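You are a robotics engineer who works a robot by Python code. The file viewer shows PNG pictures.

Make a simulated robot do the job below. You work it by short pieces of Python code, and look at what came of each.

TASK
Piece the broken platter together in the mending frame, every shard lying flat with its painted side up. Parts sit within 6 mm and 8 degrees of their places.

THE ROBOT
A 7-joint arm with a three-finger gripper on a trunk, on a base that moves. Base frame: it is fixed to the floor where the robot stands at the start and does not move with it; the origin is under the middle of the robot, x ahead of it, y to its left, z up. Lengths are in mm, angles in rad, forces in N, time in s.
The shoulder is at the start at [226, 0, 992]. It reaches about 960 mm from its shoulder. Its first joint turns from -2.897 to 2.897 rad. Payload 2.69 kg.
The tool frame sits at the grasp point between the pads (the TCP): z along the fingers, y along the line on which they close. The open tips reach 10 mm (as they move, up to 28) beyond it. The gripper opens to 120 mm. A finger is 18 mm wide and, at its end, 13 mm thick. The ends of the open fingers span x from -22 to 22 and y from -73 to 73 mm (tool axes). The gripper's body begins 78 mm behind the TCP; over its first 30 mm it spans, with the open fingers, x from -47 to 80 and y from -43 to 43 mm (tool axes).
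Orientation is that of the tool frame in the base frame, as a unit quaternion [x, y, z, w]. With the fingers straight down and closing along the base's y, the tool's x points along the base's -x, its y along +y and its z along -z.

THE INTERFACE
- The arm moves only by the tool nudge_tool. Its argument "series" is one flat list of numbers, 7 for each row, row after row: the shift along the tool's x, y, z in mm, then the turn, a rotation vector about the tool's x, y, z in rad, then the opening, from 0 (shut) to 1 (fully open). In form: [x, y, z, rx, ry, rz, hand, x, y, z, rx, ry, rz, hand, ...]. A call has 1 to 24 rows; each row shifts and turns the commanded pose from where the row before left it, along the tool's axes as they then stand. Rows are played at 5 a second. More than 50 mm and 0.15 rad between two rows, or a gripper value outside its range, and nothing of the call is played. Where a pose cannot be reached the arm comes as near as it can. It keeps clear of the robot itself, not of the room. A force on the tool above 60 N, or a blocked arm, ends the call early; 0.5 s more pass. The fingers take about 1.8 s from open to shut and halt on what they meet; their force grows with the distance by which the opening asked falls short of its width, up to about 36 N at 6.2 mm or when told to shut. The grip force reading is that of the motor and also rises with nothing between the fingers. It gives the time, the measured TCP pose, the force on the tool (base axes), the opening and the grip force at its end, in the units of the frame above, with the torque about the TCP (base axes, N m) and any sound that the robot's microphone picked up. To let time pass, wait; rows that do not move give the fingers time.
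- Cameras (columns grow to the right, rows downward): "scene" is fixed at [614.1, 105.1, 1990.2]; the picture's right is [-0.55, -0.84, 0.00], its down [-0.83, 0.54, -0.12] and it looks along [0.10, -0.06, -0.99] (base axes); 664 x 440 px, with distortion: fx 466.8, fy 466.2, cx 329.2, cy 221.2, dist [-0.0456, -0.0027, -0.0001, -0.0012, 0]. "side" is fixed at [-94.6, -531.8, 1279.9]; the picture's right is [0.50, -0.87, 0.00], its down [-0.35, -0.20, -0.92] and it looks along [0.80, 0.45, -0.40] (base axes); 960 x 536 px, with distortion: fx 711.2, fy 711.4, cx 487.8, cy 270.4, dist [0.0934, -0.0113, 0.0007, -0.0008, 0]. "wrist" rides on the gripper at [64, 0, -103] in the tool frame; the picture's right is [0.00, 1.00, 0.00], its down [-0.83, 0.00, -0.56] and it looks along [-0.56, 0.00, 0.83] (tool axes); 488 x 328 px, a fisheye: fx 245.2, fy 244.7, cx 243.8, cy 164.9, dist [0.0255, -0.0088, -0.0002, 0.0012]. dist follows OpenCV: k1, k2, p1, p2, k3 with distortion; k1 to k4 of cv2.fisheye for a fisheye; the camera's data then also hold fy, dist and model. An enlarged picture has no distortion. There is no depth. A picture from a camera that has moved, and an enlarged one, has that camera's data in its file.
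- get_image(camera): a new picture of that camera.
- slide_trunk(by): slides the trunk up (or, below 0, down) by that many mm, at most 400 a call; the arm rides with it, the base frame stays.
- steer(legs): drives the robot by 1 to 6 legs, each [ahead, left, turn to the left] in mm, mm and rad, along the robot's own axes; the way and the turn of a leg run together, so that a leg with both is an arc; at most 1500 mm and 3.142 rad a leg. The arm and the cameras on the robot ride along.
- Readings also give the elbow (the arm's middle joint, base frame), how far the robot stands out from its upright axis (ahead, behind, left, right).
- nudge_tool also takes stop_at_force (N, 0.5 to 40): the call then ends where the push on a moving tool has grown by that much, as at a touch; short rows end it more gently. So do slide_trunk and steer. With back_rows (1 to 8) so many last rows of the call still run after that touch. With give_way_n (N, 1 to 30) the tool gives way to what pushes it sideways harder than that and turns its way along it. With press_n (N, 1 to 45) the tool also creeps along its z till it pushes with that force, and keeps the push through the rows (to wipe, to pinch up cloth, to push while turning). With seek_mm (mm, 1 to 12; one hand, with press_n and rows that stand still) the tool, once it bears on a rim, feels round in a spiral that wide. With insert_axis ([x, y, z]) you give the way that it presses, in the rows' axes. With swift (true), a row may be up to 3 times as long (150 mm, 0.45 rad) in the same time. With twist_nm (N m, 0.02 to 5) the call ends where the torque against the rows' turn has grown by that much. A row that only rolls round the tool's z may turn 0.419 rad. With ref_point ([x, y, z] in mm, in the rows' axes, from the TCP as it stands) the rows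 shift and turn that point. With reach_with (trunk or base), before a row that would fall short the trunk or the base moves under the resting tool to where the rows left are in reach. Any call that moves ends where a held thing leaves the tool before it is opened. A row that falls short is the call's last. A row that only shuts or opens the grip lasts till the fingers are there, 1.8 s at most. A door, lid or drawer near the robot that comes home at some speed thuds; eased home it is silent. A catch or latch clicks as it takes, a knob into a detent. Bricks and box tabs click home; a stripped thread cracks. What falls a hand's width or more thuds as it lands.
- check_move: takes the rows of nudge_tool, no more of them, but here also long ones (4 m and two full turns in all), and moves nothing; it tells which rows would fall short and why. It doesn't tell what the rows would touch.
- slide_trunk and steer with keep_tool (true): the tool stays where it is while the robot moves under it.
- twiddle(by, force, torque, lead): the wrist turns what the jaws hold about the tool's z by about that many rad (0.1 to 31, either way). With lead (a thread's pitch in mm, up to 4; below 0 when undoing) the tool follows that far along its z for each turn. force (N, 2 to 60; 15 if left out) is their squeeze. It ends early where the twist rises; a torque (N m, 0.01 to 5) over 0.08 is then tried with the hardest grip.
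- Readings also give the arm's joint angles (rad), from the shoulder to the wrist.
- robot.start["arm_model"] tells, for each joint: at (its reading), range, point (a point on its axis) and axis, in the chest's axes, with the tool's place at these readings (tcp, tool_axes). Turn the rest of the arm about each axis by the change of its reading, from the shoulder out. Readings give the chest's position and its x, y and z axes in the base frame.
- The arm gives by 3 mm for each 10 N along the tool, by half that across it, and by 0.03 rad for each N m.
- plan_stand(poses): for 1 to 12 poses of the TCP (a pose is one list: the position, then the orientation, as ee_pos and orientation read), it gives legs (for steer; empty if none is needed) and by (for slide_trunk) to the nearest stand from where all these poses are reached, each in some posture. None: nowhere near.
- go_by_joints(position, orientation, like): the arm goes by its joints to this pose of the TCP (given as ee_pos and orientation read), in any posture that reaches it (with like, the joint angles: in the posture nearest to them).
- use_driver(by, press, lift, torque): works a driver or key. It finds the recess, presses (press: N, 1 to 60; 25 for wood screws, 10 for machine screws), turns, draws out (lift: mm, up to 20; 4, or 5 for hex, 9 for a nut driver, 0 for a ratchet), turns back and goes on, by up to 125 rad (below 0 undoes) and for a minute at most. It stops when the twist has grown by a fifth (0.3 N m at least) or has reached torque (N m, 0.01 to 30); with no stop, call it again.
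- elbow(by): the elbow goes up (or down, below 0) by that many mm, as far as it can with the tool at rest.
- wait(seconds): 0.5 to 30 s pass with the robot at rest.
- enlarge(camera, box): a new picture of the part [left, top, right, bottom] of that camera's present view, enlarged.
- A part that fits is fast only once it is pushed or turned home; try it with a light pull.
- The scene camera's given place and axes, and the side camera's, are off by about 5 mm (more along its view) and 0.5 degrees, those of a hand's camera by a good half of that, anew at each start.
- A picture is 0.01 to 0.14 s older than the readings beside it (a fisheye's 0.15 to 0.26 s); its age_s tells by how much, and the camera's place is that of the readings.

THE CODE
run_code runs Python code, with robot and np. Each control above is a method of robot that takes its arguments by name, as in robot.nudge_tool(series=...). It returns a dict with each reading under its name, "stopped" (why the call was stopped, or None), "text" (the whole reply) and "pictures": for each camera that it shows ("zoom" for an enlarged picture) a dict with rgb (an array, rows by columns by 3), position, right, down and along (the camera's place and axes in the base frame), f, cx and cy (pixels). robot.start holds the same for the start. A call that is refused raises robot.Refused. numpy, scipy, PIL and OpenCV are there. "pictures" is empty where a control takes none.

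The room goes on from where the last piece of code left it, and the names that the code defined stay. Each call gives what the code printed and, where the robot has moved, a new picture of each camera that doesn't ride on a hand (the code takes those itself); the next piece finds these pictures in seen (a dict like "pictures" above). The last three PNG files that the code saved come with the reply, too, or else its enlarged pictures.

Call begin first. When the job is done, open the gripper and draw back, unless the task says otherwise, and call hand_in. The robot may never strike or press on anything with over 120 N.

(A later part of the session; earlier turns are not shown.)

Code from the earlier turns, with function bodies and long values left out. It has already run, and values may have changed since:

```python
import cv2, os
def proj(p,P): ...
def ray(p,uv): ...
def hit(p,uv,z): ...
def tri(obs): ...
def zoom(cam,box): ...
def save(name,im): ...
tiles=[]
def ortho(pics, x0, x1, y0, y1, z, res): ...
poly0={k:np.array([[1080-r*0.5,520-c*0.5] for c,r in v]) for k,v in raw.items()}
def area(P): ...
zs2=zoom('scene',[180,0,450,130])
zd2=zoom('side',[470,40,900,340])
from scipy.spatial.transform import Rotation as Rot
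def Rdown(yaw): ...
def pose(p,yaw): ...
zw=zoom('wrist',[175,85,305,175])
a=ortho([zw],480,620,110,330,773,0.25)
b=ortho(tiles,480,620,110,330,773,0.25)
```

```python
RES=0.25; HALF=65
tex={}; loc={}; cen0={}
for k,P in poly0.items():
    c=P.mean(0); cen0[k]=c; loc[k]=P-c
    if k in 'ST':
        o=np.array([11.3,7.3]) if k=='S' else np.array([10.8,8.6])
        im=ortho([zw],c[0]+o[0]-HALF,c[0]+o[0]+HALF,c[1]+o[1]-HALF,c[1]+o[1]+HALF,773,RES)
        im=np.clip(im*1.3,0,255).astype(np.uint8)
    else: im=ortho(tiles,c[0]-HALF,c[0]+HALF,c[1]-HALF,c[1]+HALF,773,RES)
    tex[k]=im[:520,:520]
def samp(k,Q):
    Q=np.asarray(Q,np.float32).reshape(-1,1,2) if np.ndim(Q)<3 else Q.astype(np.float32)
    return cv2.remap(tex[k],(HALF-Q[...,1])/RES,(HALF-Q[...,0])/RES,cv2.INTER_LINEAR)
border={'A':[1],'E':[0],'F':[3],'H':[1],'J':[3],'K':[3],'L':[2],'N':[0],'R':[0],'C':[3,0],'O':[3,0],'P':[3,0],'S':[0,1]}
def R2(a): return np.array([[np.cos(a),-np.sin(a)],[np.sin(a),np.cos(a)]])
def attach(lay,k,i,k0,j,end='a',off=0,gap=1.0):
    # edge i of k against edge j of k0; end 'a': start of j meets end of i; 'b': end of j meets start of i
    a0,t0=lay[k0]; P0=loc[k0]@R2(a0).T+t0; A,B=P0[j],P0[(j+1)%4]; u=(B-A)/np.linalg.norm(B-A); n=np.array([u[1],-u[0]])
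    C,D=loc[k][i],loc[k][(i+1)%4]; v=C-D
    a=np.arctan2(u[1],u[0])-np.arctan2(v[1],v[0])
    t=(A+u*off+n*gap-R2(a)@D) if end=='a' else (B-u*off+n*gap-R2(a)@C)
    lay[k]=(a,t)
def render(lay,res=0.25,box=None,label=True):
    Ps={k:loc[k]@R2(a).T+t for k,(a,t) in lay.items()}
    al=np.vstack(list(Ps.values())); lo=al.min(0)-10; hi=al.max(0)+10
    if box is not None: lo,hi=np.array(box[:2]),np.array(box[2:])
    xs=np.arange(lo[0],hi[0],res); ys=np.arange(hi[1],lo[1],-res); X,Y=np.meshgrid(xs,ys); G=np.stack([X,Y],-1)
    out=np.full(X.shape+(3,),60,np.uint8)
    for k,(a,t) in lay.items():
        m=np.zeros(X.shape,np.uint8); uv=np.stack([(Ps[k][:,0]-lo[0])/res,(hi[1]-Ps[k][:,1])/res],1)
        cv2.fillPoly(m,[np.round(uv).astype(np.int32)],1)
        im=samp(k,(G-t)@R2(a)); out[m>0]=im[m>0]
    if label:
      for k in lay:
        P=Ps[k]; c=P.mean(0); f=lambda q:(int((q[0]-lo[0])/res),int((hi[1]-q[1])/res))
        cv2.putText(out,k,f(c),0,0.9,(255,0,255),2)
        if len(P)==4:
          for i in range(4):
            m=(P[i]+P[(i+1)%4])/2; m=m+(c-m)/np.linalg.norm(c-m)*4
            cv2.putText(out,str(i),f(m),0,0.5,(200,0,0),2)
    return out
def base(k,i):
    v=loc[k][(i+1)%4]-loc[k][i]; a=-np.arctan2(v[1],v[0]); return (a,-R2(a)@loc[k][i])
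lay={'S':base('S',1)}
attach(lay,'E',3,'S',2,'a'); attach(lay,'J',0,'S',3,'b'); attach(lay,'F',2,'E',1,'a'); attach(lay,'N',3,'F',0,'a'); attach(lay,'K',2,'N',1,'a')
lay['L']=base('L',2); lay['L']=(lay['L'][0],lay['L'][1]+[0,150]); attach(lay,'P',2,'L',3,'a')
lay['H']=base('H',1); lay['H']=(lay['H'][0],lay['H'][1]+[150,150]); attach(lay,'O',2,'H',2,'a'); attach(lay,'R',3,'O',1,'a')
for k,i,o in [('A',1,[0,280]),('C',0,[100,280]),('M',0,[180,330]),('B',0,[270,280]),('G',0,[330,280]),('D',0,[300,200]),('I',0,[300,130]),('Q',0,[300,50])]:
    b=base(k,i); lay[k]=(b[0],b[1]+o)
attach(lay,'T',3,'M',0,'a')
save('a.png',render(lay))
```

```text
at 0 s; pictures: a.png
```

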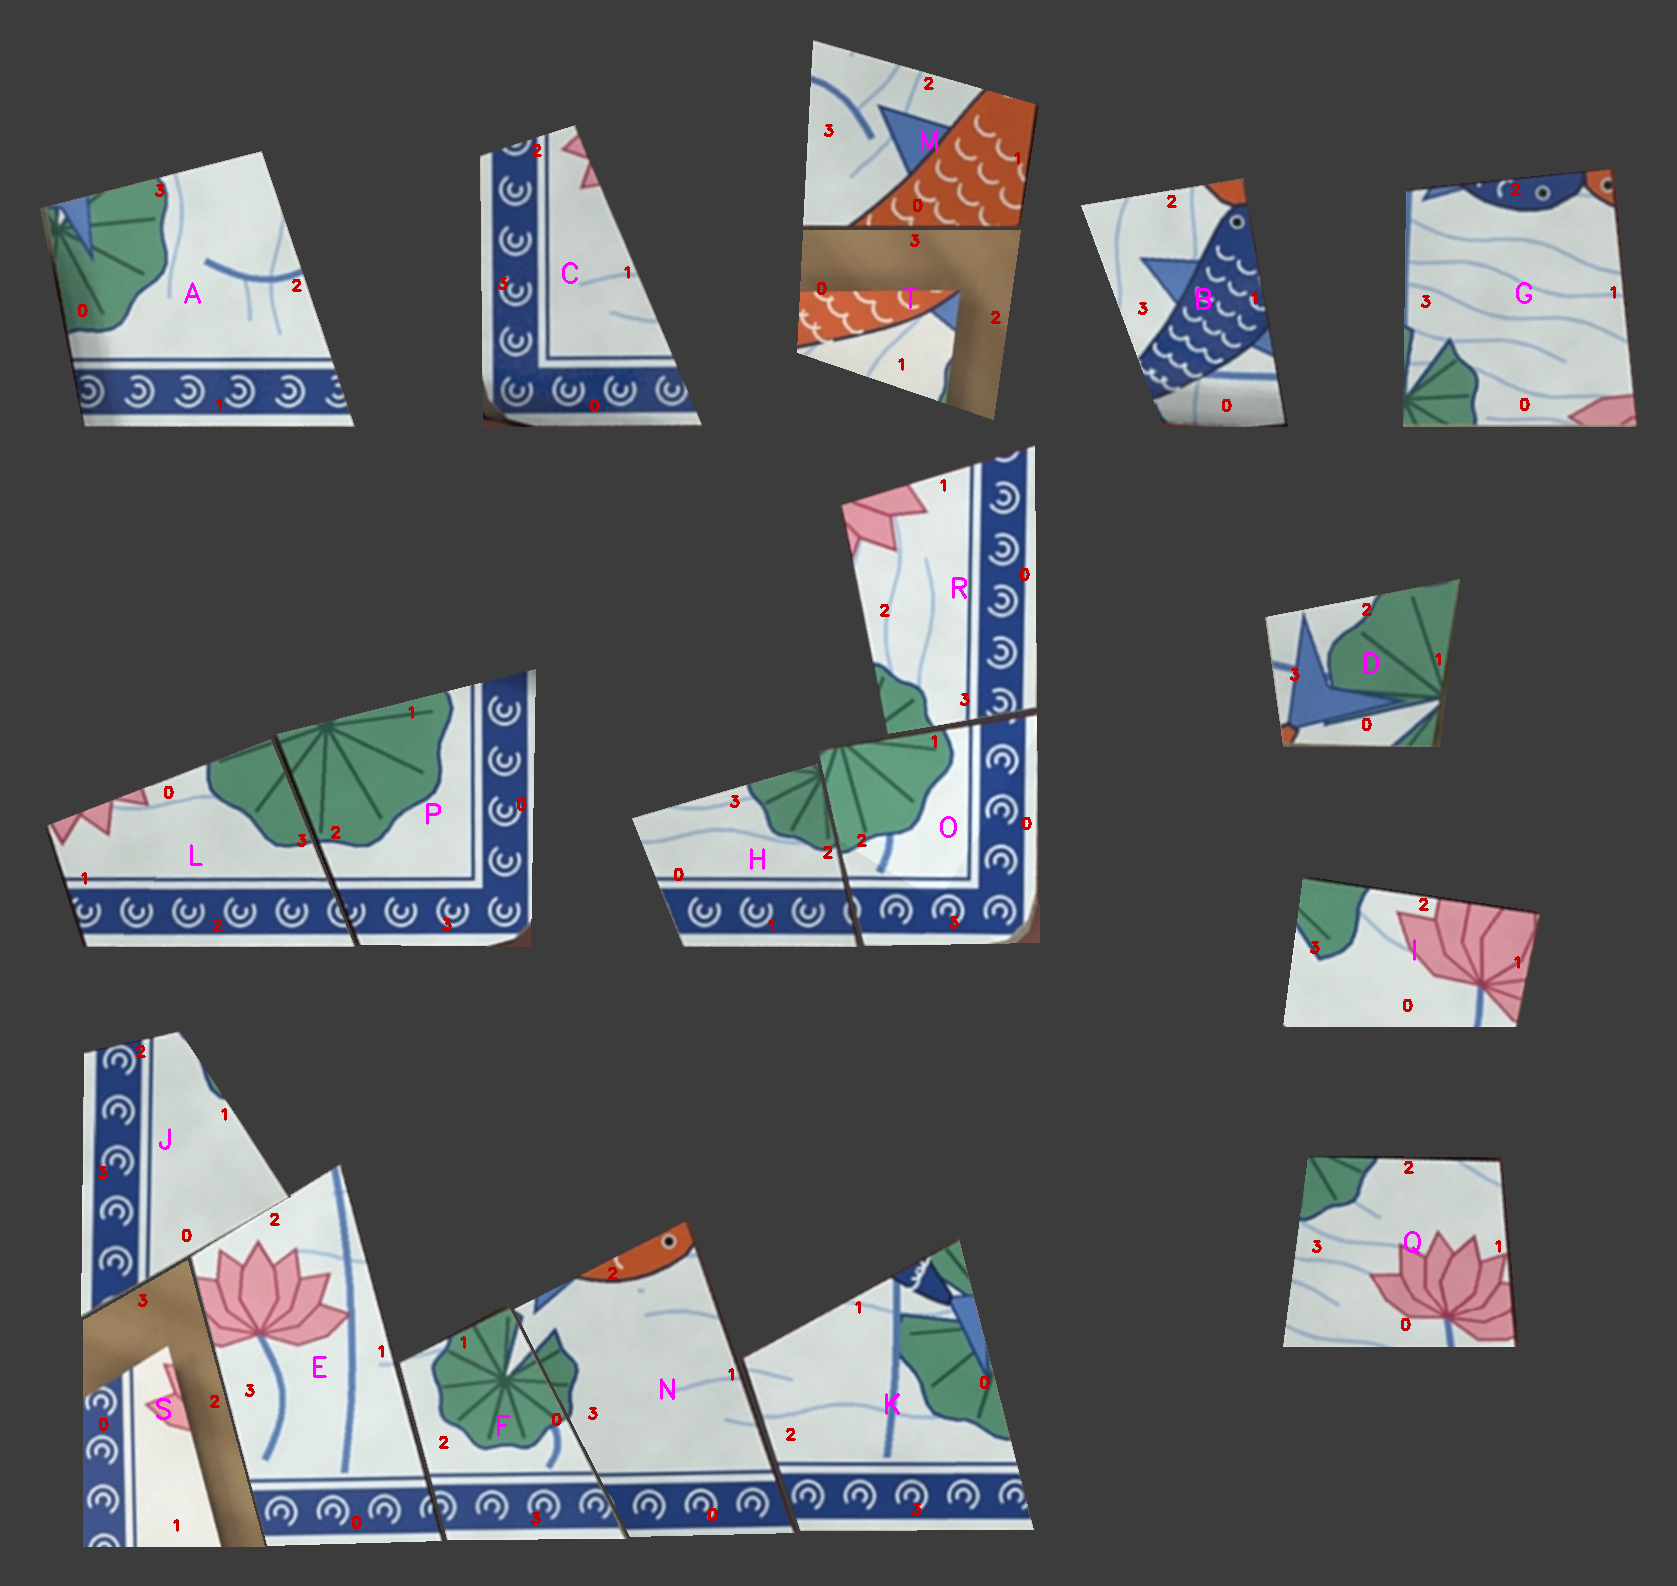

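```python
for k in 'ST':
    c=cen0[k]; o=np.array([-11.3,7.3]) if k=='S' else np.array([-10.8,8.6])
    tex[k]=np.clip(ortho([zw],c[0]+o[0]-HALF,c[0]+o[0]+HALF,c[1]+o[1]-HALF,c[1]+o[1]+HALF,773,RES)*1.3,0,255).astype(np.uint8)[:520,:520]
lay={'S':base('S',1)}
g=0.5
for k,i,k0,j in [('E',3,'S',2),('F',2,'E',1),('N',3,'F',0),('K',2,'N',1),('O',2,'K',0),('R',3,'O',1),('C',2,'R',1)]: attach(lay,k,i,k0,j,'a',gap=g)
for k,i,k0,j in [('J',0,'S',3),('P',1,'J',2),('L',3,'P',2),('A',2,'L',1),('H',2,'A',0)]: attach(lay,k,i,k0,j,'b',gap=g)
for n,(k,i) in enumerate([('M',0),('B',0),('G',0),('D',0),('I',0),('Q',0),('T',3)]):
    b=base(k,i); lay[k]=(b[0],b[1]+[n%4*75,-75-70*(n//4)])
save('a.png',render(lay))
```

```text
at 0 s; pictures: a.png
```

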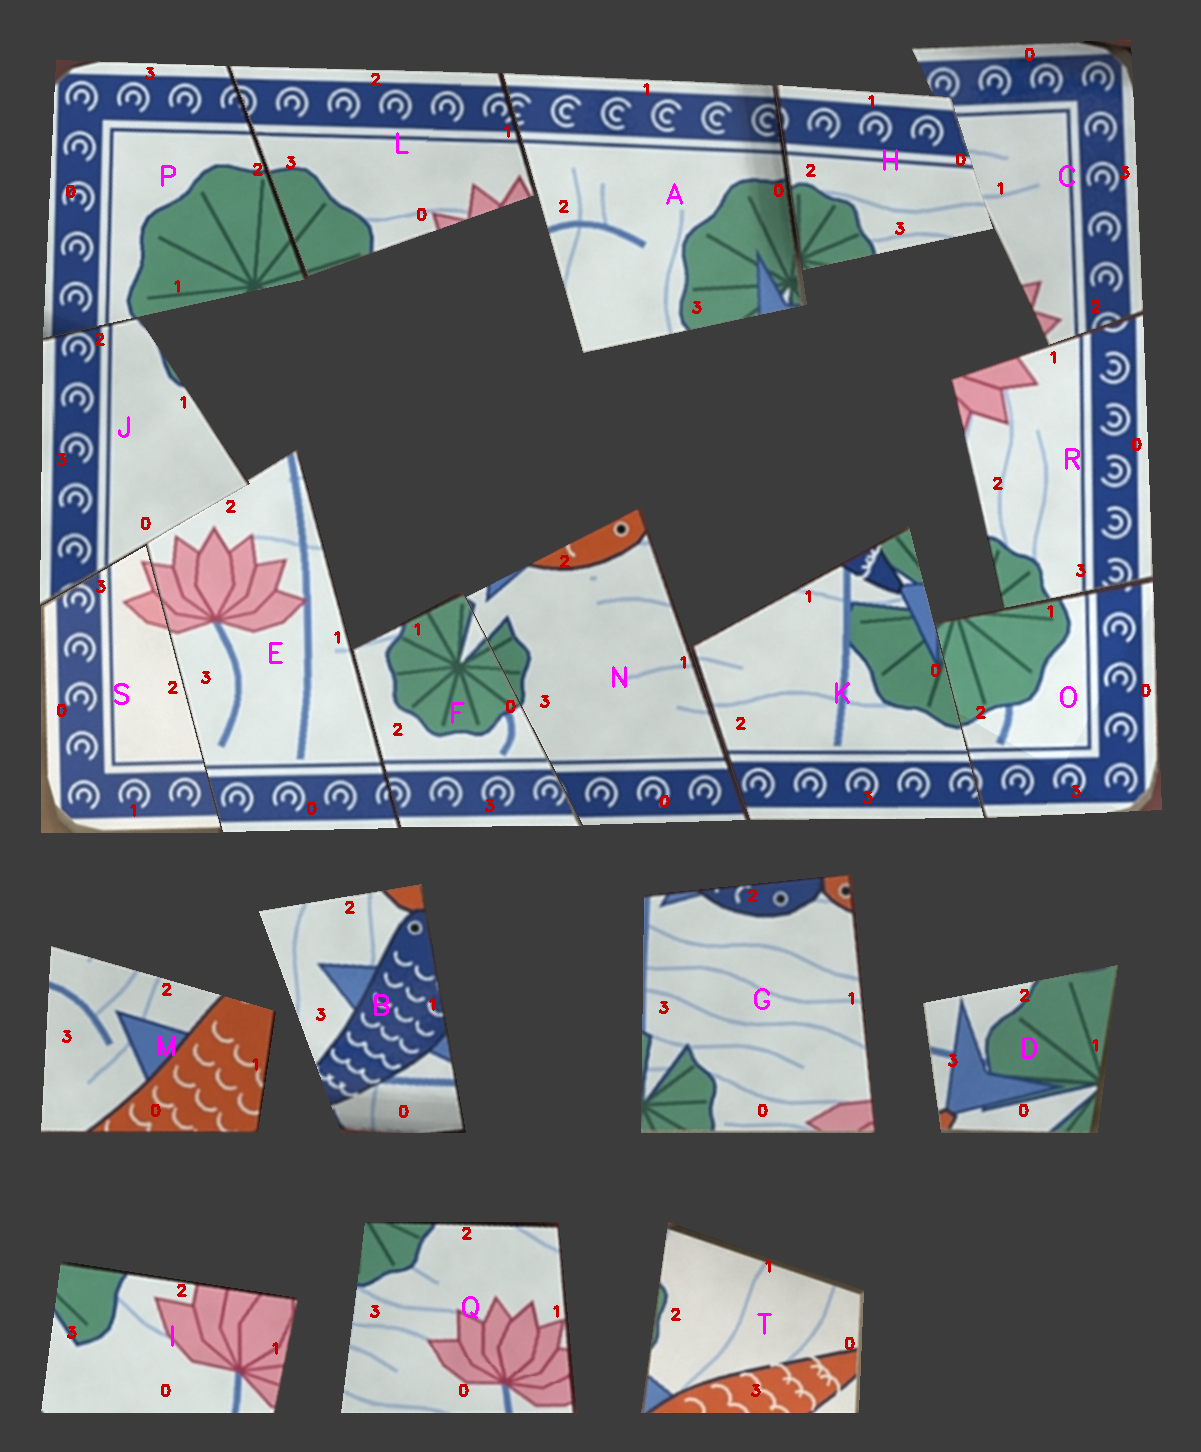

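```python
lay={'S':base('S',1)}
g=0.5
for k,i,k0,j in [('E',3,'S',2),('F',2,'E',1),('N',3,'F',0),('K',2,'N',1),('O',2,'K',0),('A',0,'O',1),('C',2,'A',2)]: attach(lay,k,i,k0,j,'a',gap=g)
for k,i,k0,j in [('J',0,'S',3),('P',1,'J',2),('L',3,'P',2),('R',1,'L',1),('H',2,'R',3)]: attach(lay,k,i,k0,j,'b',gap=g)
attach(lay,'I',2,'L',0,'a',gap=g)
attach(lay,'Q',1,'C',1,'b',gap=g)
attach(lay,'T',1,'E',1,'b',gap=g) 
for n,(k,i) in enumerate([('M',0),('B',0),('G',0),('D',0),('T',3)]):
    b=base(k,i); lay[k]=(b[0],b[1]+[n%4*75,-75-70*(n//4)])
save('a.png',render(lay))
```

```text
at 0 s; pictures: a.png
```

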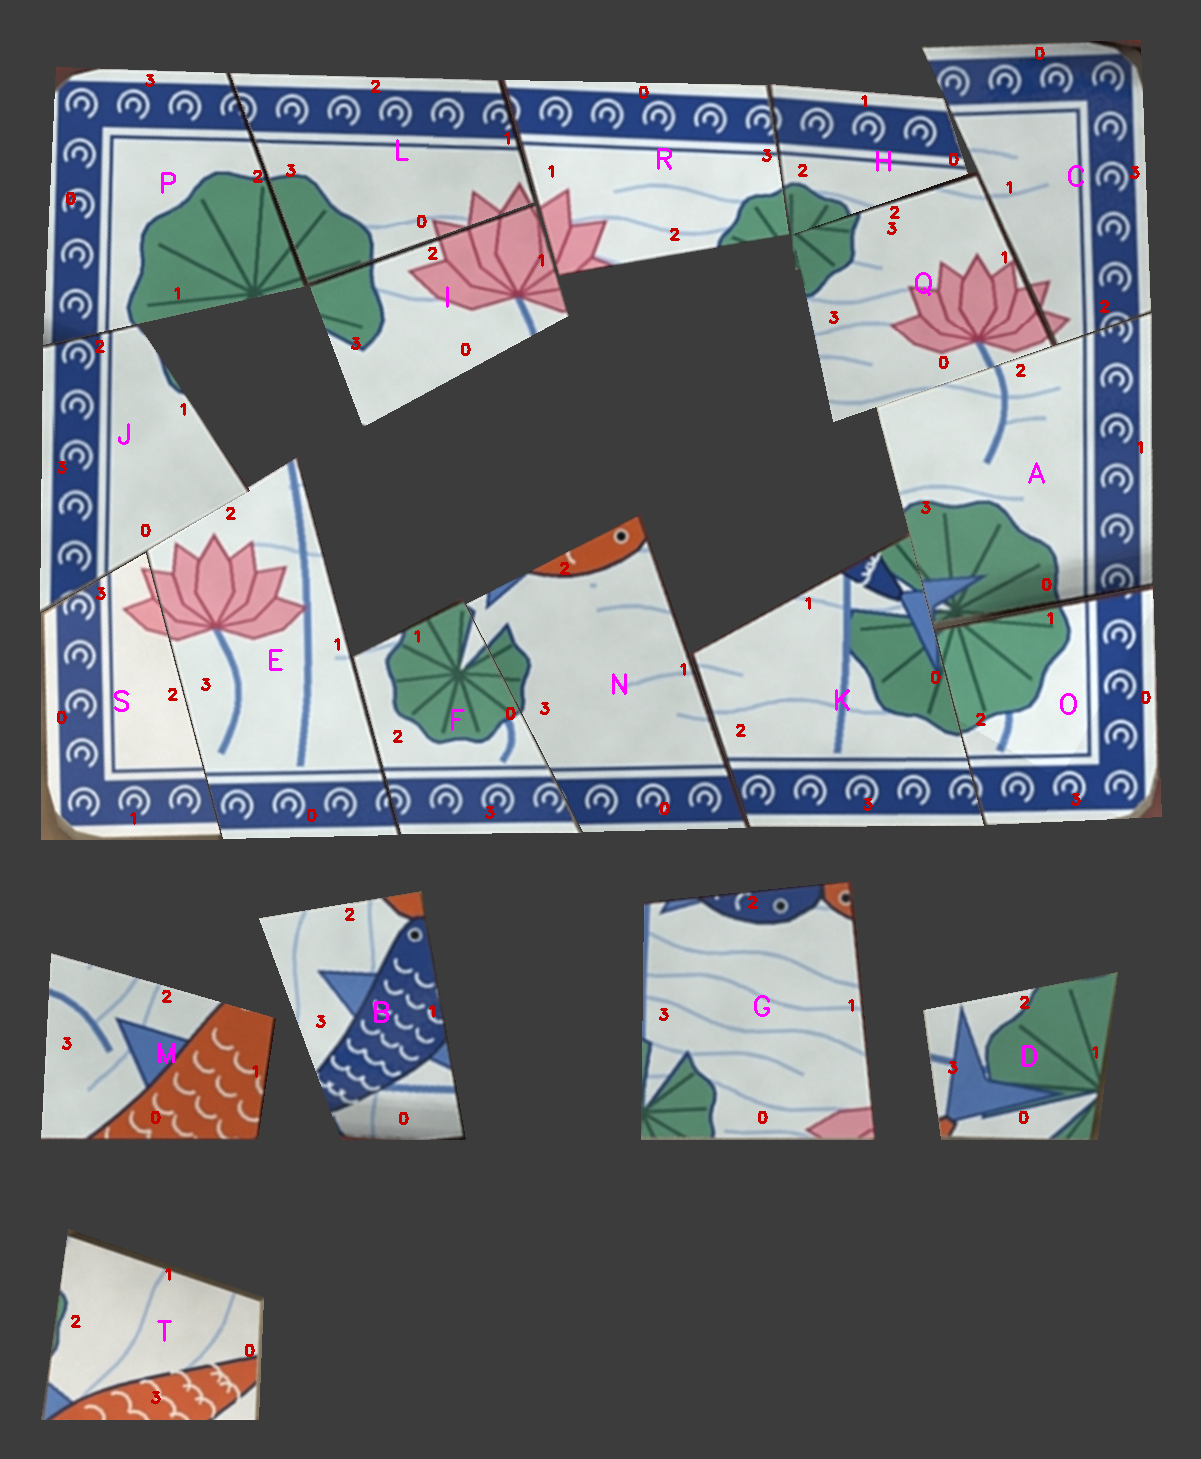

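```python
attach(lay,'G',0,'R',2,'a',gap=g); attach(lay,'D',2,'J',1,'b',gap=g); attach(lay,'T',1,'E',1,'a',off=46.5,gap=g); attach(lay,'M',0,'T',3,'a',gap=g); attach(lay,'B',3,'K',1,'b',gap=g)
save('a.png',render(lay)); lay0=dict(lay)
S={'r':robot.start,'hand':1.0}
def upd(r):
    if 'ee_pos' in r: S['r']=r
    return r
def cur():
    r=S['r']; return np.array(r['ee_pos'],float),Rot.from_quat(r['orientation']).as_matrix()
def rows_to(p0,R0,p1,R1,hand,step=40,astep=0.13,nmin=1):
    rv=Rot.from_matrix(R0.T@R1).as_rotvec(); n=int(max(nmin,np.ceil(np.linalg.norm(p1-p0)/step),np.ceil(np.linalg.norm(rv)/astep)))
    rows=[]; R=R0.copy(); dR=Rot.from_rotvec(rv/n).as_matrix()
    for i in range(n):
        rows.append(list(R.T@((p1-p0)/n))+list(rv/n)+[hand]); R=R@dR
    return rows
def play(rows,**kw):
    for i in range(0,len(rows),24):
        r=upd(robot.nudge_tool(series=[float(x) for row in rows[i:i+24] for x in row],**kw)); S['hand']=rows[min(i+23,len(rows)-1)][6]
        if r['stopped']: print('STOPPED:',r['stopped']); break
    return r
r=play([[0,0,-10,0,0,0,1]])
print(r['text']); print({k:v for k,v in r.items() if k not in('text','pictures')}); print(r['pictures'].keys())
for i in range(3):
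    r=upd(robot.wait(seconds=0.5)); p=robot.get_image(camera='wrist')['pictures']['wrist']; P,R=cur()
    print(r['ee_pos'],r['orientation'],r['force'],R.T@(p['position']-P),R.T@p['right'],R.T@p['along'])
```

```text
t: 0.7
ee_pos: [448.9, 223.6, 991.8]
orientation: [0.0, 1.0, 0.0, 0.0]
force: [0.2, 0.0, -1.2]
ft_torque: [0.01, 0.02, -0.03]
gripper_width: 120.1
grasp_force: 0.0
joint angles: [-1.976, 1.866, 0.991, 2.183, -2.164, -1.836, -0.377]
elbow: [121.5, 323.9, 1116.5]
joints allow a turn about the tool's z of: [3.491, -0.175]
trunk travel left (down, up): [-569.0, 45.0]
robot x, y, heading: [1.6, 2.7, -0.004]
stands out: [496.0, 306.0, 398.0, 306.0]
chest position: [126.4, -0.6, 991.1]
chest axes: [[1.0, 0.0, 0.0], [0.0, 1.0, -0.0001], [0.0, 0.0001, 1.0]]
{'stopped': None, 't': 0.7, 'ee_pos': [448.9, 223.6, 991.8], 'orientation': [0.0, 1.0, 0.0, 0.0], 'force': [0.2, 0.0, -1.2], 'ft_torque': [0.01, 0.02, -0.03], 'gripper_width': 120.1, 'grasp_force': 0.0, 'joint angles': [-1.976, 1.866, 0.991, 2.183, -2.164, -1.836, -0.377], 'elbow': [121.5, 323.9, 1116.5], "joints allow a turn about the tool's z of": [3.491, -0.175], 'trunk travel left (down, up)': [-569.0, 45.0], 'robot x, y, heading': [1.6, 2.7, -0.004], 'stands out': [496.0, 306.0, 398.0, 306.0], 'chest position': [126.4, -0.6, 991.1], 'chest axes': [[1.0, 0.0, 0.0], [0.0, 1.0, -0.0001], [0.0, 0.0001, 1.0]]}
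dict_keys([])
[448.9, 223.5, 992.2] [0.0, 1.0, 0.0, 0.0] [0.1, 0.0, -0.7] [  65.5    0.4 -103.8] [ 0.0048  1.     -0.0013] [-0.5564  0.0038  0.8309]
[448.9, 223.6, 992.1] [0.0, 1.0, 0.0, 0.0] [-0.4, -0.6, -0.4] [  65.5    0.4 -103.9] [ 0.0048  1.     -0.0013] [-0.5563  0.0038  0.8309]
[448.9, 223.6, 992.1] [0.0, 1.0, 0.0, 0.0] [0.9, -0.3, 0.3] [  65.5    0.4 -103.9] [ 0.0048  1.     -0.0013] [-0.5563  0.0038  0.8309]
at 2 s; pictures: scene, side, a.png
```

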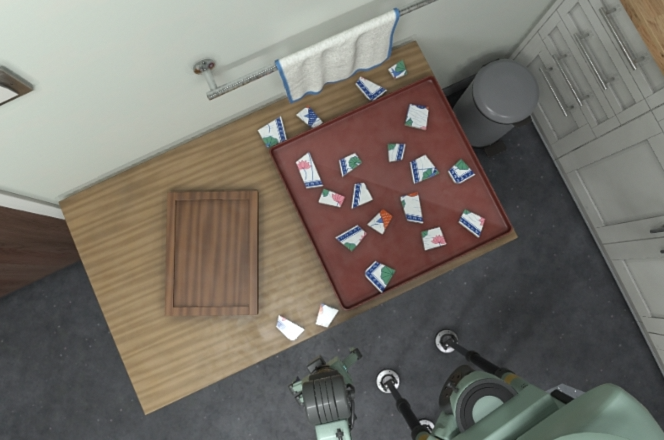

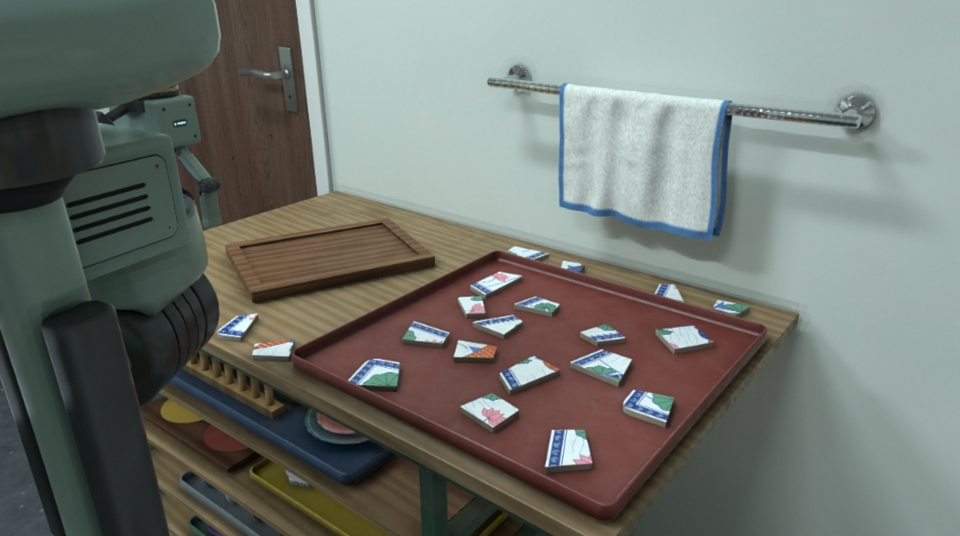

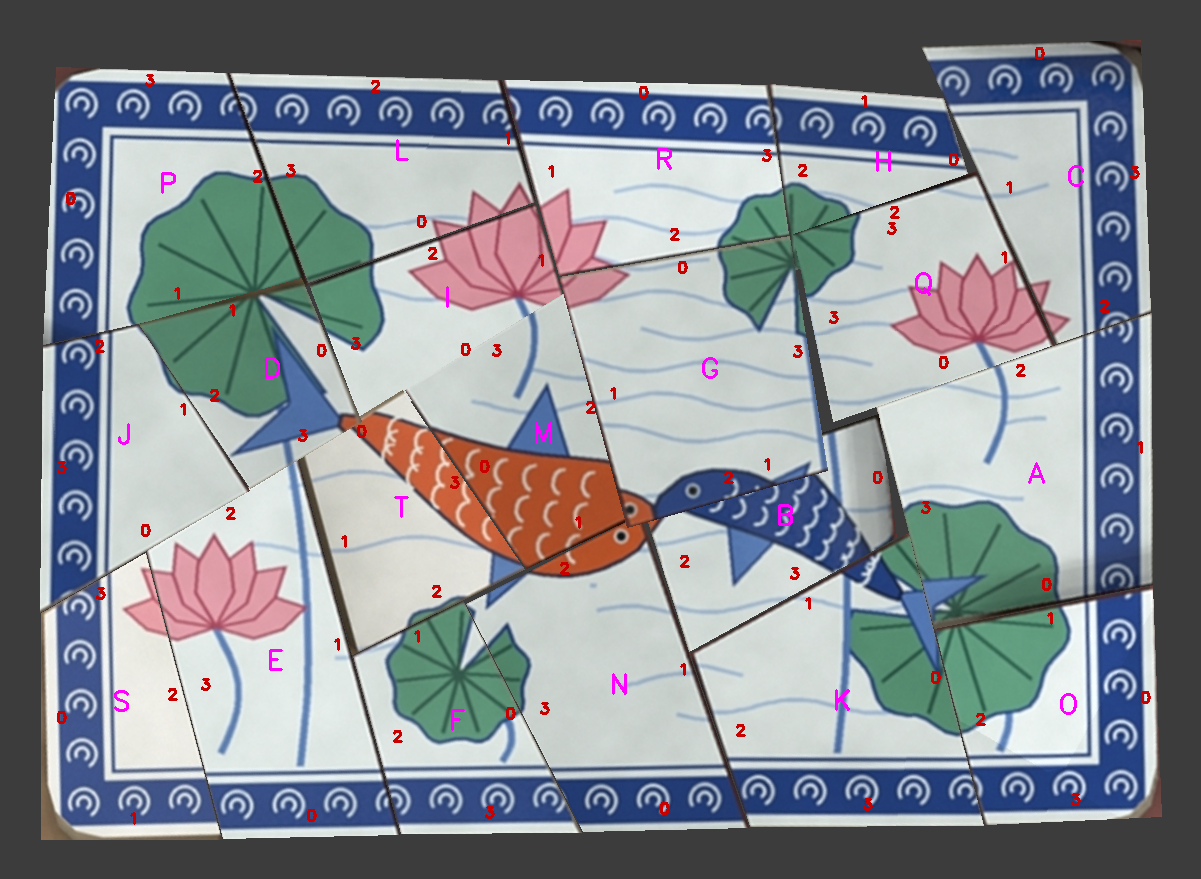

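```python
r=upd(robot.steer(legs=[[130,120,0]],stop_at_force=10)); print(r['text'])
def chk(p1,R1,p0=None,R0=None):
    if p0 is None: p0,R0=cur()
    rows=rows_to(p0,R0,np.array(p1,float),R1,S['hand'],step=100,astep=0.4)
    return robot.check_move(series=[float(x) for row in rows for x in row])
for p,y in [([820,336,900],np.pi),([960,340,810],np.pi),([832,-322,790],np.pi),([820,336,900],np.pi/2),([820,336,900],-np.pi/2)]:
    c=chk(p,Rdown(y)); print(p,y,{k:v for k,v in c.items() if k!='text'})
```

```text
t: 6.1
ee_pos: [578.2, 343.5, 992.4]
orientation: [0.0, 1.0, 0.0, 0.0]
force: [-0.9, 0.4, 0.2]
ft_torque: [-0.01, -0.01, 0.01]
gripper_width: 120.1
grasp_force: 0.1
joint angles: [-1.976, 1.866, 0.99, 2.183, -2.164, -1.836, -0.379]
elbow: [245.4, 441.8, 1116.1]
trunk travel left (down, up): [-568.0, 45.0]
robot x, y, heading: [126.5, 118.7, 0.002]
stands out: [496.0, 306.0, 398.0, 306.0]
chest position: [255.7, 120.2, 991.7]
chest axes: [[1.0, 0.0, -0.0003], [0.0, 1.0, -0.0005], [0.0003, 0.0005, 1.0]]
[820, 336, 900] 3.141592653589793 {'stopped': None, 'every row is in reach': '', 'pictures': {}}
[960, 340, 810] 3.141592653589793 {'stopped': None, 'every row is in reach': '', 'pictures': {}}
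[832, -322, 790] 3.141592653589793 {'stopped': None, 'every row is in reach': '', 'pictures': {}}
[820, 336, 900] 1.5707963267948966 {'stopped': None, 'every row is in reach': '', 'pictures': {}}
[820, 336, 900] -1.5707963267948966 {'stopped': None, 'every row is in reach': '', 'pictures': {}}
at 6 s; pictures: scene, side
```

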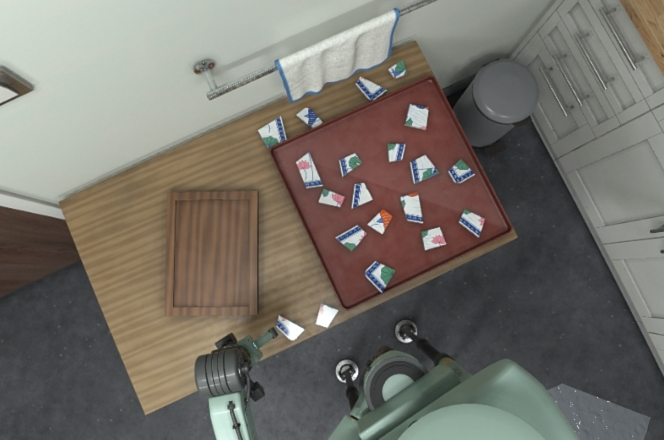

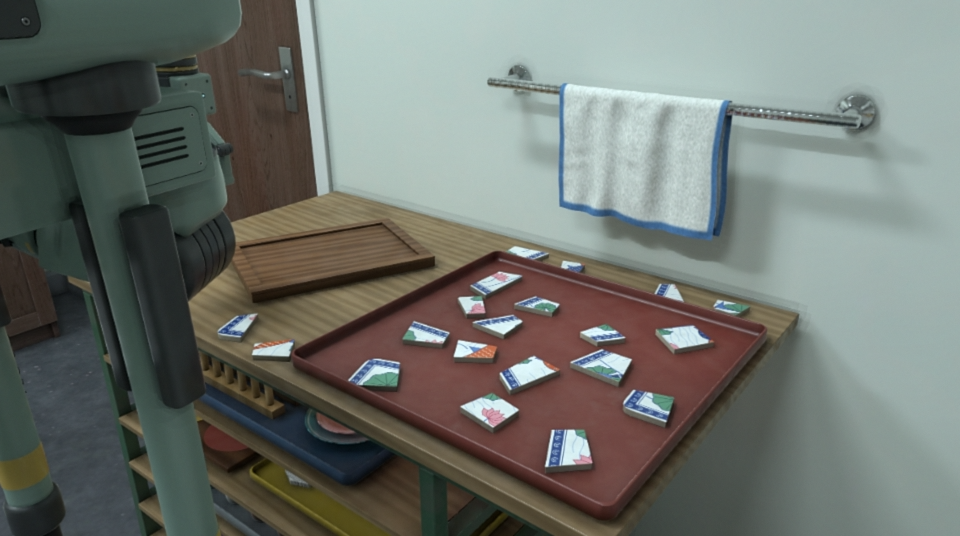

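```python
def goto(p,R,hand=None,step=40,astep=0.13,fine=0,tol=0.25,**kw):
    if hand is None: hand=S['hand']
    p=np.array(p,float); p0,R0=cur()
    r=play(rows_to(p0,R0,p,R,hand,step,astep),**kw)
    if r['stopped']: return r
    for i in range(fine):
        r=upd(robot.wait(seconds=0.5)); p0,R0=cur()
        if np.linalg.norm(p-p0)<tol and np.linalg.norm(Rot.from_matrix(R0.T@R).as_rotvec())<0.003: break
        r=play(rows_to(p0,R0,p,R,hand,step,astep),**kw)
        if r['stopped']: return r
    return r
def settle(t=0.5): return upd(robot.wait(seconds=t))
def wz(box):
    p=dict(zoom('wrist',box)); P,R=cur(); p['P']=P; p['R']=R; p['box']=box; p['open']=S['r']['gripper_width']; return p
def st():
    r=S['r']; P,R=cur(); print('t',r['t'],'P',P,'yaw %.1f'%np.degrees(np.arctan2(R[1,0],R[0,0])),'z',np.round(R[:,2],4),'F',r['force'],'w',r['gripper_width'],r['grasp_force'],'q',r['joint angles'],'elb',r['elbow'])
cal=[]
goto([720,100,950],Rdown(np.pi)); st()
goto([720,-70,870],Rdown(np.pi),fine=2); settle(); st()
boxes=[[150,20,340,148],[150,125,340,253]]
for b in boxes: cal.append(wz(b))
save('a.png',np.hstack([c['rgb'] for c in cal]))
```

```text
t 8.2 P [718.2  98.3 950.5] yaw -179.9 z [-0.002  0.002 -1.   ] F [0.0, 0.2, 0.2] w 120.1 0.0 q [-1.117, 1.948, 1.203, 2.117, -2.084, -1.67, -1.096] elb [528.1, 400.7, 1136.3]
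t 12.0 P [720.1 -69.4 870.9] yaw 179.9 z [ 0.  0. -1.] F [0.2, 0.2, 0.4] w 120.1 0.1 q [-0.614, 1.908, 1.443, 2.073, -1.927, -1.517, -1.471] elb [652.1, 286.4, 1114.4]
at 12 s; pictures: scene, side, a.png
```

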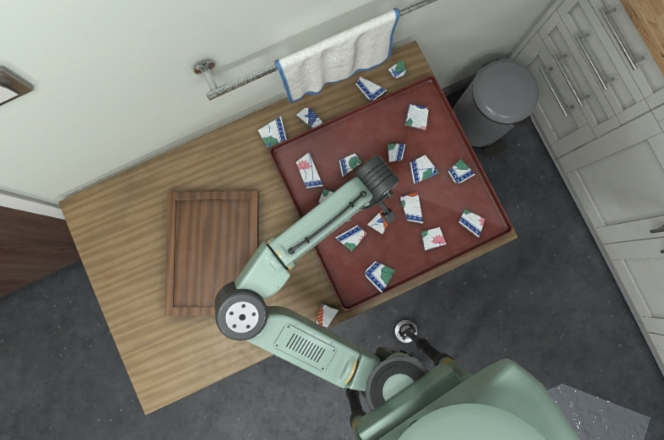

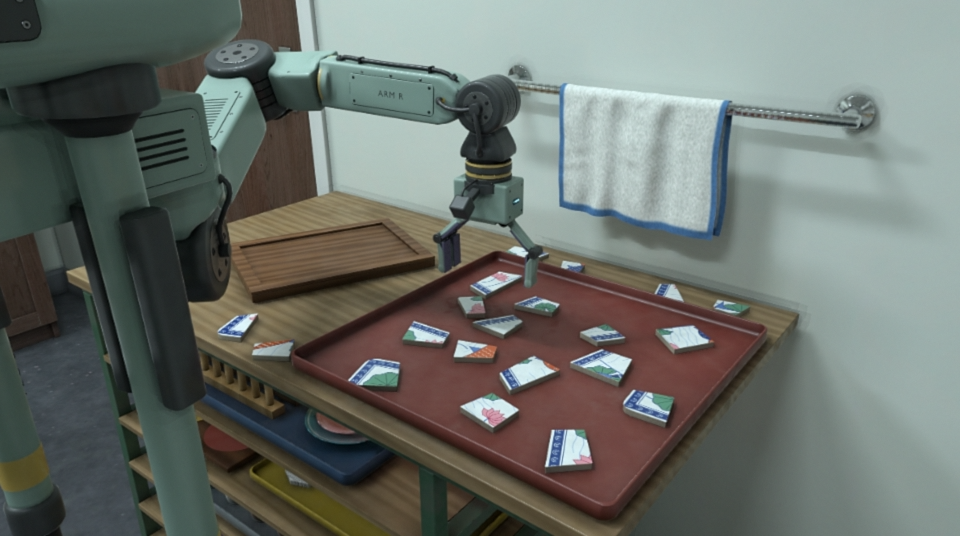

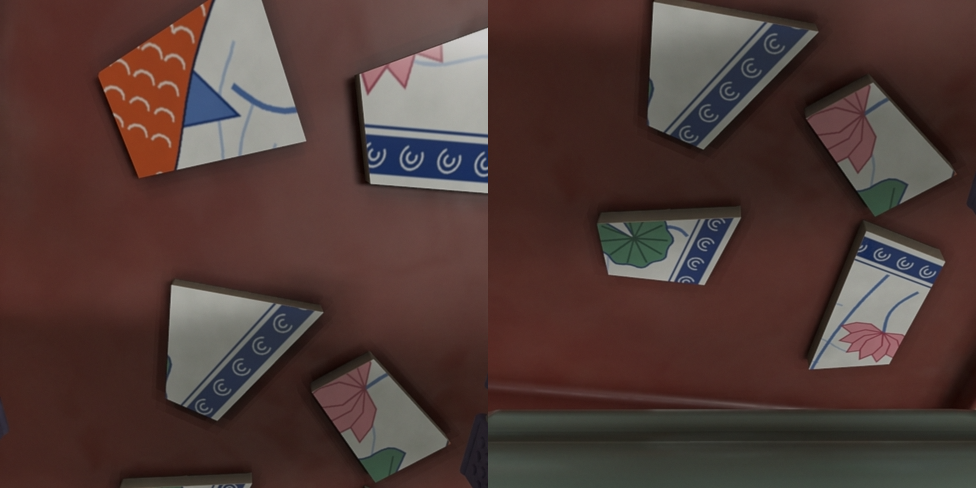

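```python
print(cal[0]['rgb'].shape,cal[0]['f'],cal[0]['cx'],cal[0]['cy'])
def Rtilt(yaw,tx=0,ty=0): return Rdown(yaw)@Rot.from_rotvec([tx,ty,0]).as_matrix()
views=[([720,-70,830],180,0,0),([720,-70,860],135,0,0),([720,-70,840],90,0,0),([720,-70,860],135,0,0.3),([720,-70,900],180,0.25,0),([720,-70,850],225,0,0),([720,-70,840],270,0,0),([720,-70,870],315,0,0),([720,-70,840],350,0,0),([700,-220,860],270,0,0),([700,-220,860],180,0,0)]
for p,y,tx,ty in views:
    R=Rtilt(np.radians(y),tx,ty); c=chk(p,R)
    if 'every row is in reach' not in c: print('skip',p,y,c['text']); continue
    goto(p,R); settle(0.7); st()
    for b in boxes: cal.append(wz(b))
print(len(cal))
save('a.png',np.vstack([np.hstack([cv2.resize(c['rgb'],(300,300)) for c in cal[i:i+6]]) for i in range(0,len(cal)-5,6)]))
```

```text
(488, 488, 3) 528.8 240.4 448.8
t 13.6 P [720.5 -70.3 829.4] yaw 179.9 z [ 0.  0. -1.] F [0.4, 0.0, -0.4] w 120.1 0.1 q [-0.599, 1.868, 1.531, 2.103, -1.847, -1.456, -1.494] elb [655.7, 285.2, 1097.5]
t 16.2 P [720.1 -69.8 859.3] yaw 135.3 z [-4.0e-04 -6.3e-03 -1.0e+00] F [0.0, 0.5, 0.0] w 120.1 0.1 q [-0.6, 1.813, 1.426, 2.086, -1.852, -1.571, -0.724] elb [663.2, 286.9, 1085.8]
t 18.6 P [718.9 -69.7 839.1] yaw 90.0 z [ 0.0085  0.0057 -0.9999] F [-0.6, -0.4, -0.1] w 120.1 0.0 q [-0.585, 1.728, 1.426, 2.101, -1.773, -1.621, 0.038] elb [669.8, 284.9, 1052.7]
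t 21.1 P [720.4 -70.  862.8] yaw 134.8 z [-0.2173  0.2037 -0.9546] F [0.4, -0.3, 0.1] w 120.1 0.0 q [-0.431, 1.859, 1.538, 1.848, -2.042, -1.763, -0.644] elb [684.7, 230.1, 1094.0]
t 23.6 P [720.4 -68.8 898.3] yaw 180.0 z [ 0.     -0.2421 -0.9703] F [-0.2, 0.2, 0.0] w 120.1 0.0 q [-0.784, 1.897, 1.361, 2.129, -2.0, -1.326, -1.375] elb [618.7, 330.6, 1112.2]
t 26.1 P [720.  -72.1 850.2] yaw -134.8 z [ 8.0e-04 -1.8e-03 -1.0e+00] F [0.1, -0.1, 0.3] w 120.1 0.0 q [-0.604, 1.89, 1.494, 2.089, -1.885, -1.475, -2.271] elb [656.1, 282.8, 1108.1]
t 28.6 P [721.1 -69.2 840.1] yaw -90.3 z [ 0.0014 -0.0014 -1.    ] F [-0.6, -0.5, -0.2] w 120.1 0.1 q [-0.611, 2.012, 1.59, 2.101, -1.95, -1.337, -3.007] elb [643.5, 278.0, 1145.4]
skip [720, -70, 870] 315 would fall short: row 1, 2 (row 1: joint 2, 7 at its end (1 is at the shoulder); short by 12.0 mm and 0.314 rad; another posture of the arm reaches the last pose; with reach_with the robot looks for a place from which the rows are in reach)
skip [720, -70, 840] 350 would fall short: row 1, 2, 3, 4 (row 1: joint 2, 7 at its end (1 is at the shoulder); short by 2.0 mm and 0.279 rad; another posture of the arm reaches the last pose; with reach_with the robot looks for a place from which the rows are in reach)
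skip [700, -220, 860] 270 would fall short: row 1, 2 (row 1: joint 2, 7 at its end (1 is at the shoulder); short by 20.0 mm and 0.017 rad; another posture of the arm reaches the last pose; with reach_with the robot looks for a place from which the rows are in reach)
t 32.3 P [ 699.7 -219.9  858.1] yaw -179.9 z [-0.     0.008 -1.   ] F [0.1, 0.7, 0.9] w 120.1 0.1 q [-0.159, 1.819, 1.497, 1.827, -1.831, -1.583, -1.681] elb [704.2, 139.2, 1080.5]
18
at 32 s; pictures: scene, side, a.png
```

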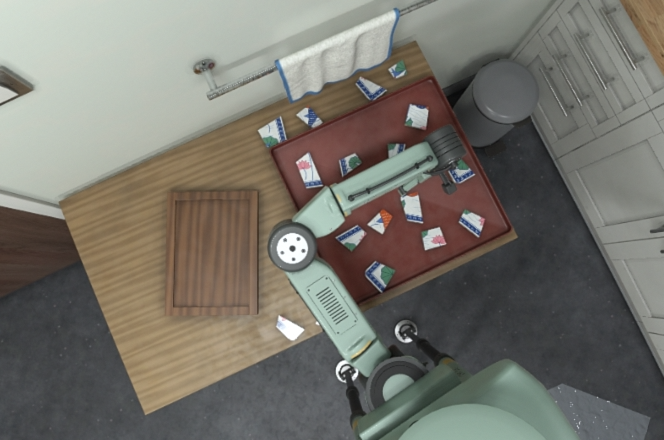

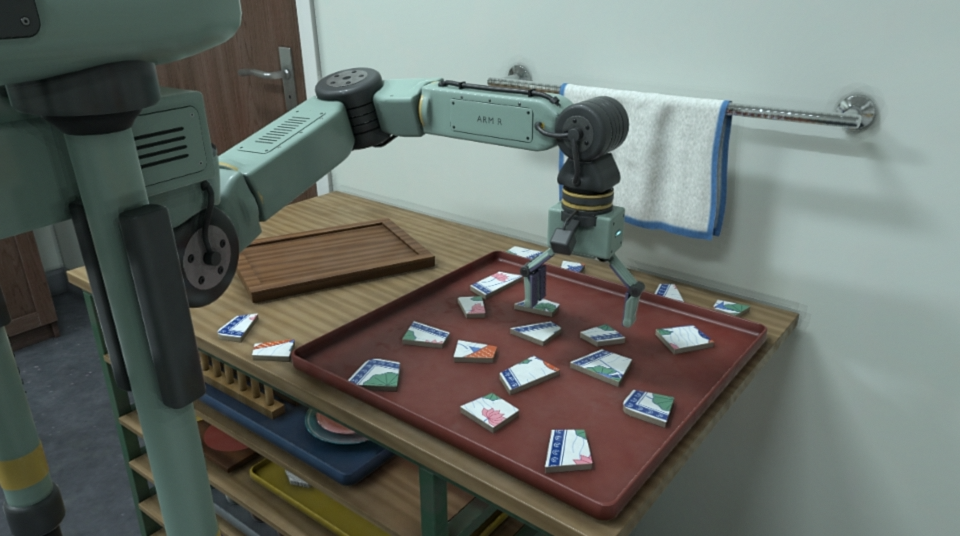

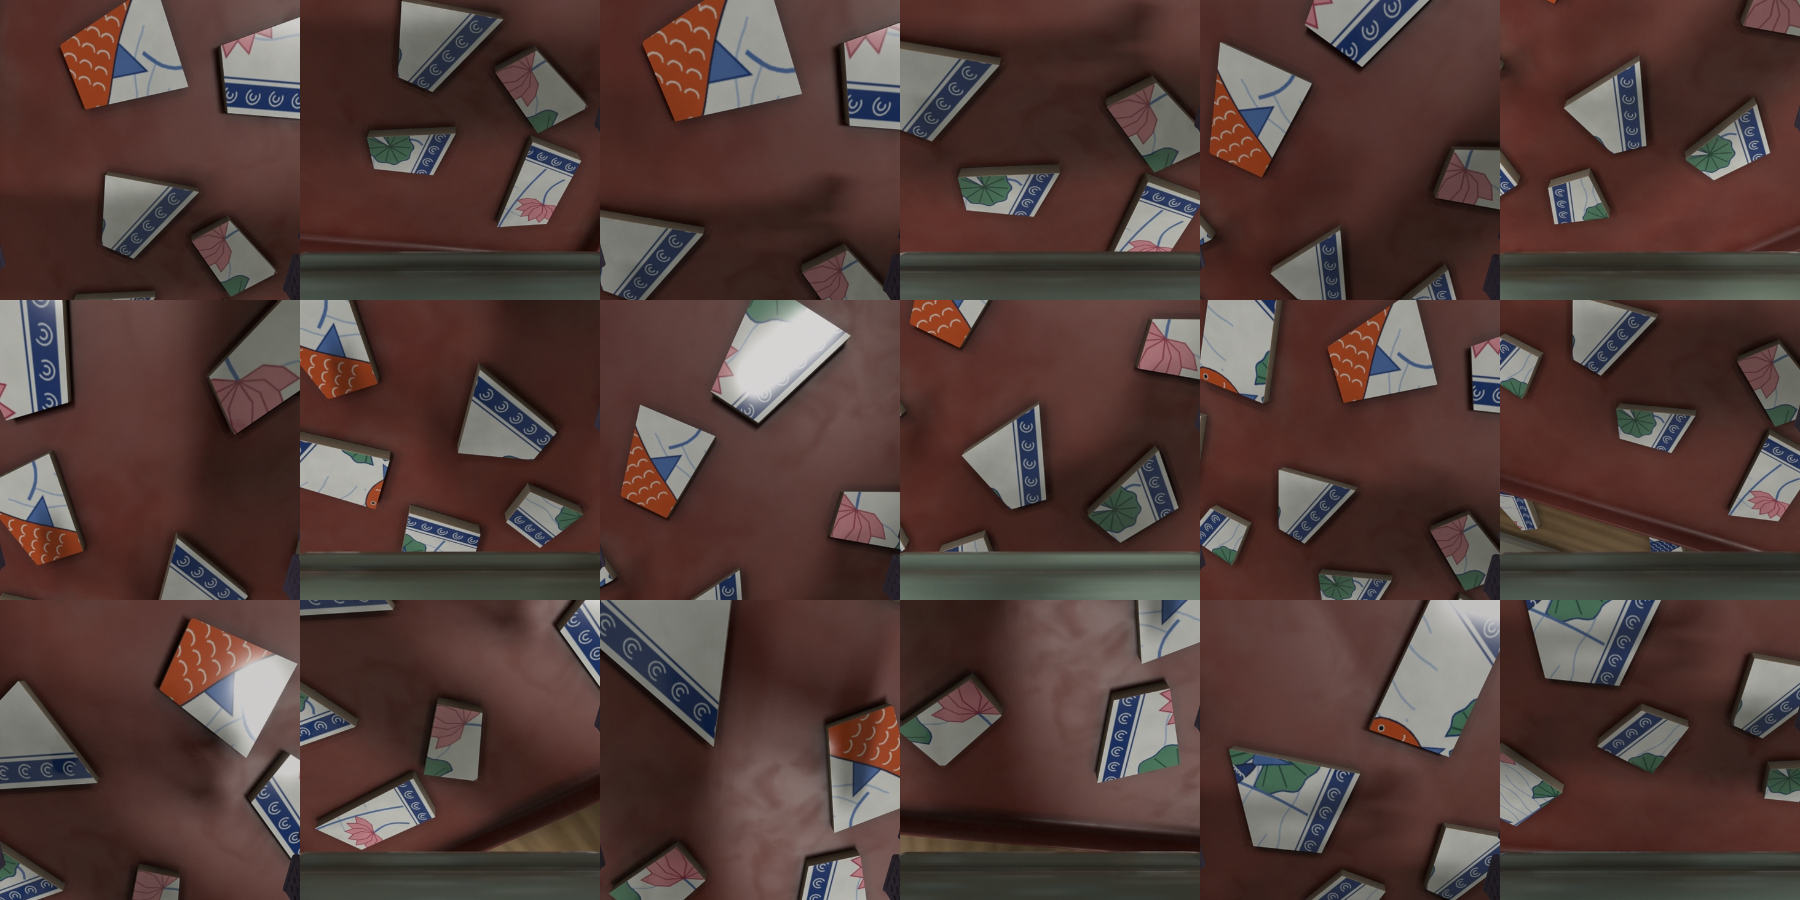

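```python
from scipy.optimize import least_squares
gi=np.arange(520); LX,LY=np.meshgrid(HALF-gi*RES,HALF-gi*RES,indexing='ij'); LG=np.stack([LX,LY],-1)
def inset_d(P,Q):
    # signed distance inside convex CCW polygon P
    e=np.roll(P,-1,0)-P; n=np.stack([-e[:,1],e[:,0]],1); n/=np.linalg.norm(n,axis=1)[:,None]
    return (Q@n.T-(P*n).sum(1)).min(-1)
def feat(im,m,s=1.2,S2=14):
    g=np.log(im.astype(np.float32)[...,0]*0.4+im.astype(np.float32)[...,1]*0.5+im.astype(np.float32)[...,2]*0.1+15)
    m=m.astype(np.float32); f=lambda x,s:cv2.GaussianBlur(x*m,(0,0),s)/(cv2.GaussianBlur(m,(0,0),s)+1e-4)
    return ((f(g,s)-f(g,S2))*m).astype(np.float32)
def warp_pic(p,Pw):
    uv=proj(p,Pw).astype(np.float32); h,w=p['rgb'].shape[:2]
    ok=(uv[...,0]>1)&(uv[...,0]<w-2)&(uv[...,1]>1)&(uv[...,1]<h-2)&((Pw-p['position'])@p['along']>0)
    if 'box' in p: ok&=((uv[...,1]-p['cy'])/p['f']<0.36)
    return cv2.remap(p['rgb'],uv[...,0],uv[...,1],cv2.INTER_LINEAR),ok
def plane(a,t,z,G=None):
    if G is None: G=LG
    Q=G@R2(a).T+t; return np.concatenate([Q,np.full(Q.shape[:-1]+(1,),z)],-1)
corr=[]
for n,p in enumerate(cal):
    for k in 'EFGHIJKLMNQ':
        t=cen0[k]+[-11,8]; m=inset_d(loc[k],LG)>1.2
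        im,ok=warp_pic(p,plane(0,t,773))
        if (ok&m).sum()<0.75*m.sum(): continue
        T=feat(tex[k],m); I=feat(im,ok)
        res=cv2.matchTemplate(I,T[50:-50,50:-50],cv2.TM_CCORR); iy,ix=np.unravel_index(res.argmax(),res.shape)
        t=t-np.array([iy-50,ix-50])*RES
        im,ok=warp_pic(p,plane(0,t,773)); mm=m&ok
        if mm.sum()<0.75*m.sum(): continue
        W=np.eye(2,3,dtype=np.float32)
        try: cc,W=cv2.findTransformECC(feat(tex[k],mm),feat(im,mm),W,cv2.MOTION_AFFINE,(3,60,1e-5),cv2.erode(mm.astype(np.uint8),np.ones((5,5),np.uint8)),1)
        except Exception as e: continue
        if cc<0.85: print('low',n,k,round(cc,2)); continue
        T=np.abs(feat(tex[k],mm))**2; w=T/T.sum(); mu=(LG*w[...,None]).sum((0,1)); C=np.einsum('ij,ijk,ijl->kl',w,LG-mu,LG-mu); ev,V=np.linalg.eigh(C)
        for q in [mu+s*np.sqrt(ev[j])*V[:,j] for j in (0,1) for s in (-1,1)]:
            px=np.array([(HALF-q[1])/RES,(HALF-q[0])/RES,1]); u=W@px; q2=np.array([HALF-u[1]*RES,HALF-u[0]*RES])
            corr.append((n,k,np.r_[q+cen0[k],773],proj(p,np.r_[q2+t,773])))
print(len(corr)//4)
def adj(p,x):
    # x: rotvec, shift in the camera's own axes
    q=dict(p); M=np.stack([p['right'],p['down'],p['along']],1); M2=M@Rot.from_rotvec(x[:3]).as_matrix()
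    q['position']=p['position']+M@x[3:6]; q['right'],q['down'],q['along']=M2.T; return q
sc=tiles[0]
def resid(x):
    s2=adj(sc,x[6:12]); out=[]; cams=[adj(p,x[:6]) for p in cal]
    for n,k,X,uv in corr:
        Xs=hit(s2,proj(sc,X),x[12]); Xw=hit(cams[n],uv,x[12]); out+=list((Xs-Xw)[:2])
    return np.r_[out,x[6:9]/0.009*0.3,x[9:12]/6*0.3,x[:3]/0.005*0.3,x[3:6]/3*0.3]
sol=least_squares(resid,np.r_[np.zeros(12),773],loss='soft_l1',f_scale=0.4,x_scale=np.r_[[.001]*3,[1]*3,[.001]*3,[1]*3,1]); x=sol.x
print(np.round(x,4)); rr=resid(x)[:-12].reshape(-1,2); print(rr.std(0))
for n in range(len(cal)):
    s=[i for i,c in enumerate(corr) if c[0]==n]
    if s: print(n,len(s)//4,np.round(rr[s].mean(0),2),np.round(rr[s].std(0),2))
```

```text
low 8 L 0.47
low 10 I 0.44
low 12 M 0.77
low 16 N 0.78
28
[ 1.300000e-03 -1.900000e-03  5.700000e-03  2.009000e-01  3.261300e+00
 -4.396800e+00 -1.050000e-02  2.200000e-03  6.500000e-03 -7.788700e+00
 -7.242000e+00 -1.890000e+01  7.736359e+02]
[0.32680351 0.39003506]
0 3 [-0.14 -0.3 ] [0.15 0.08]
1 4 [-0.37 -0.26] [0.24 0.17]
2 1 [0.02 0.51] [0.   0.01]
3 2 [0.54 0.68] [0.13 0.09]
4 1 [ 0.11 -0.22] [0.02 0.02]
5 2 [ 0.58 -0.5 ] [0.08 0.16]
6 1 [-0.03  0.39] [0.02 0.02]
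7 1 [-0.1   0.37] [0.01 0.01]
8 1 [-0.43  0.32] [0.02 0.02]
9 1 [0.32 0.25] [0.05 0.06]
10 2 [0.17 0.35] [0.15 0.4 ]
11 2 [0.15 0.13] [0.17 0.1 ]
13 2 [-0.02 -0.47] [0.11 0.03]
15 2 [-0.25  0.32] [0.18 0.1 ]
16 1 [-0.1  -0.14] [0.02 0.05]
17 2 [ 0.02 -0.02] [0.1  0.13]
at 32 s; pictures: none, as the robot has not moved
```

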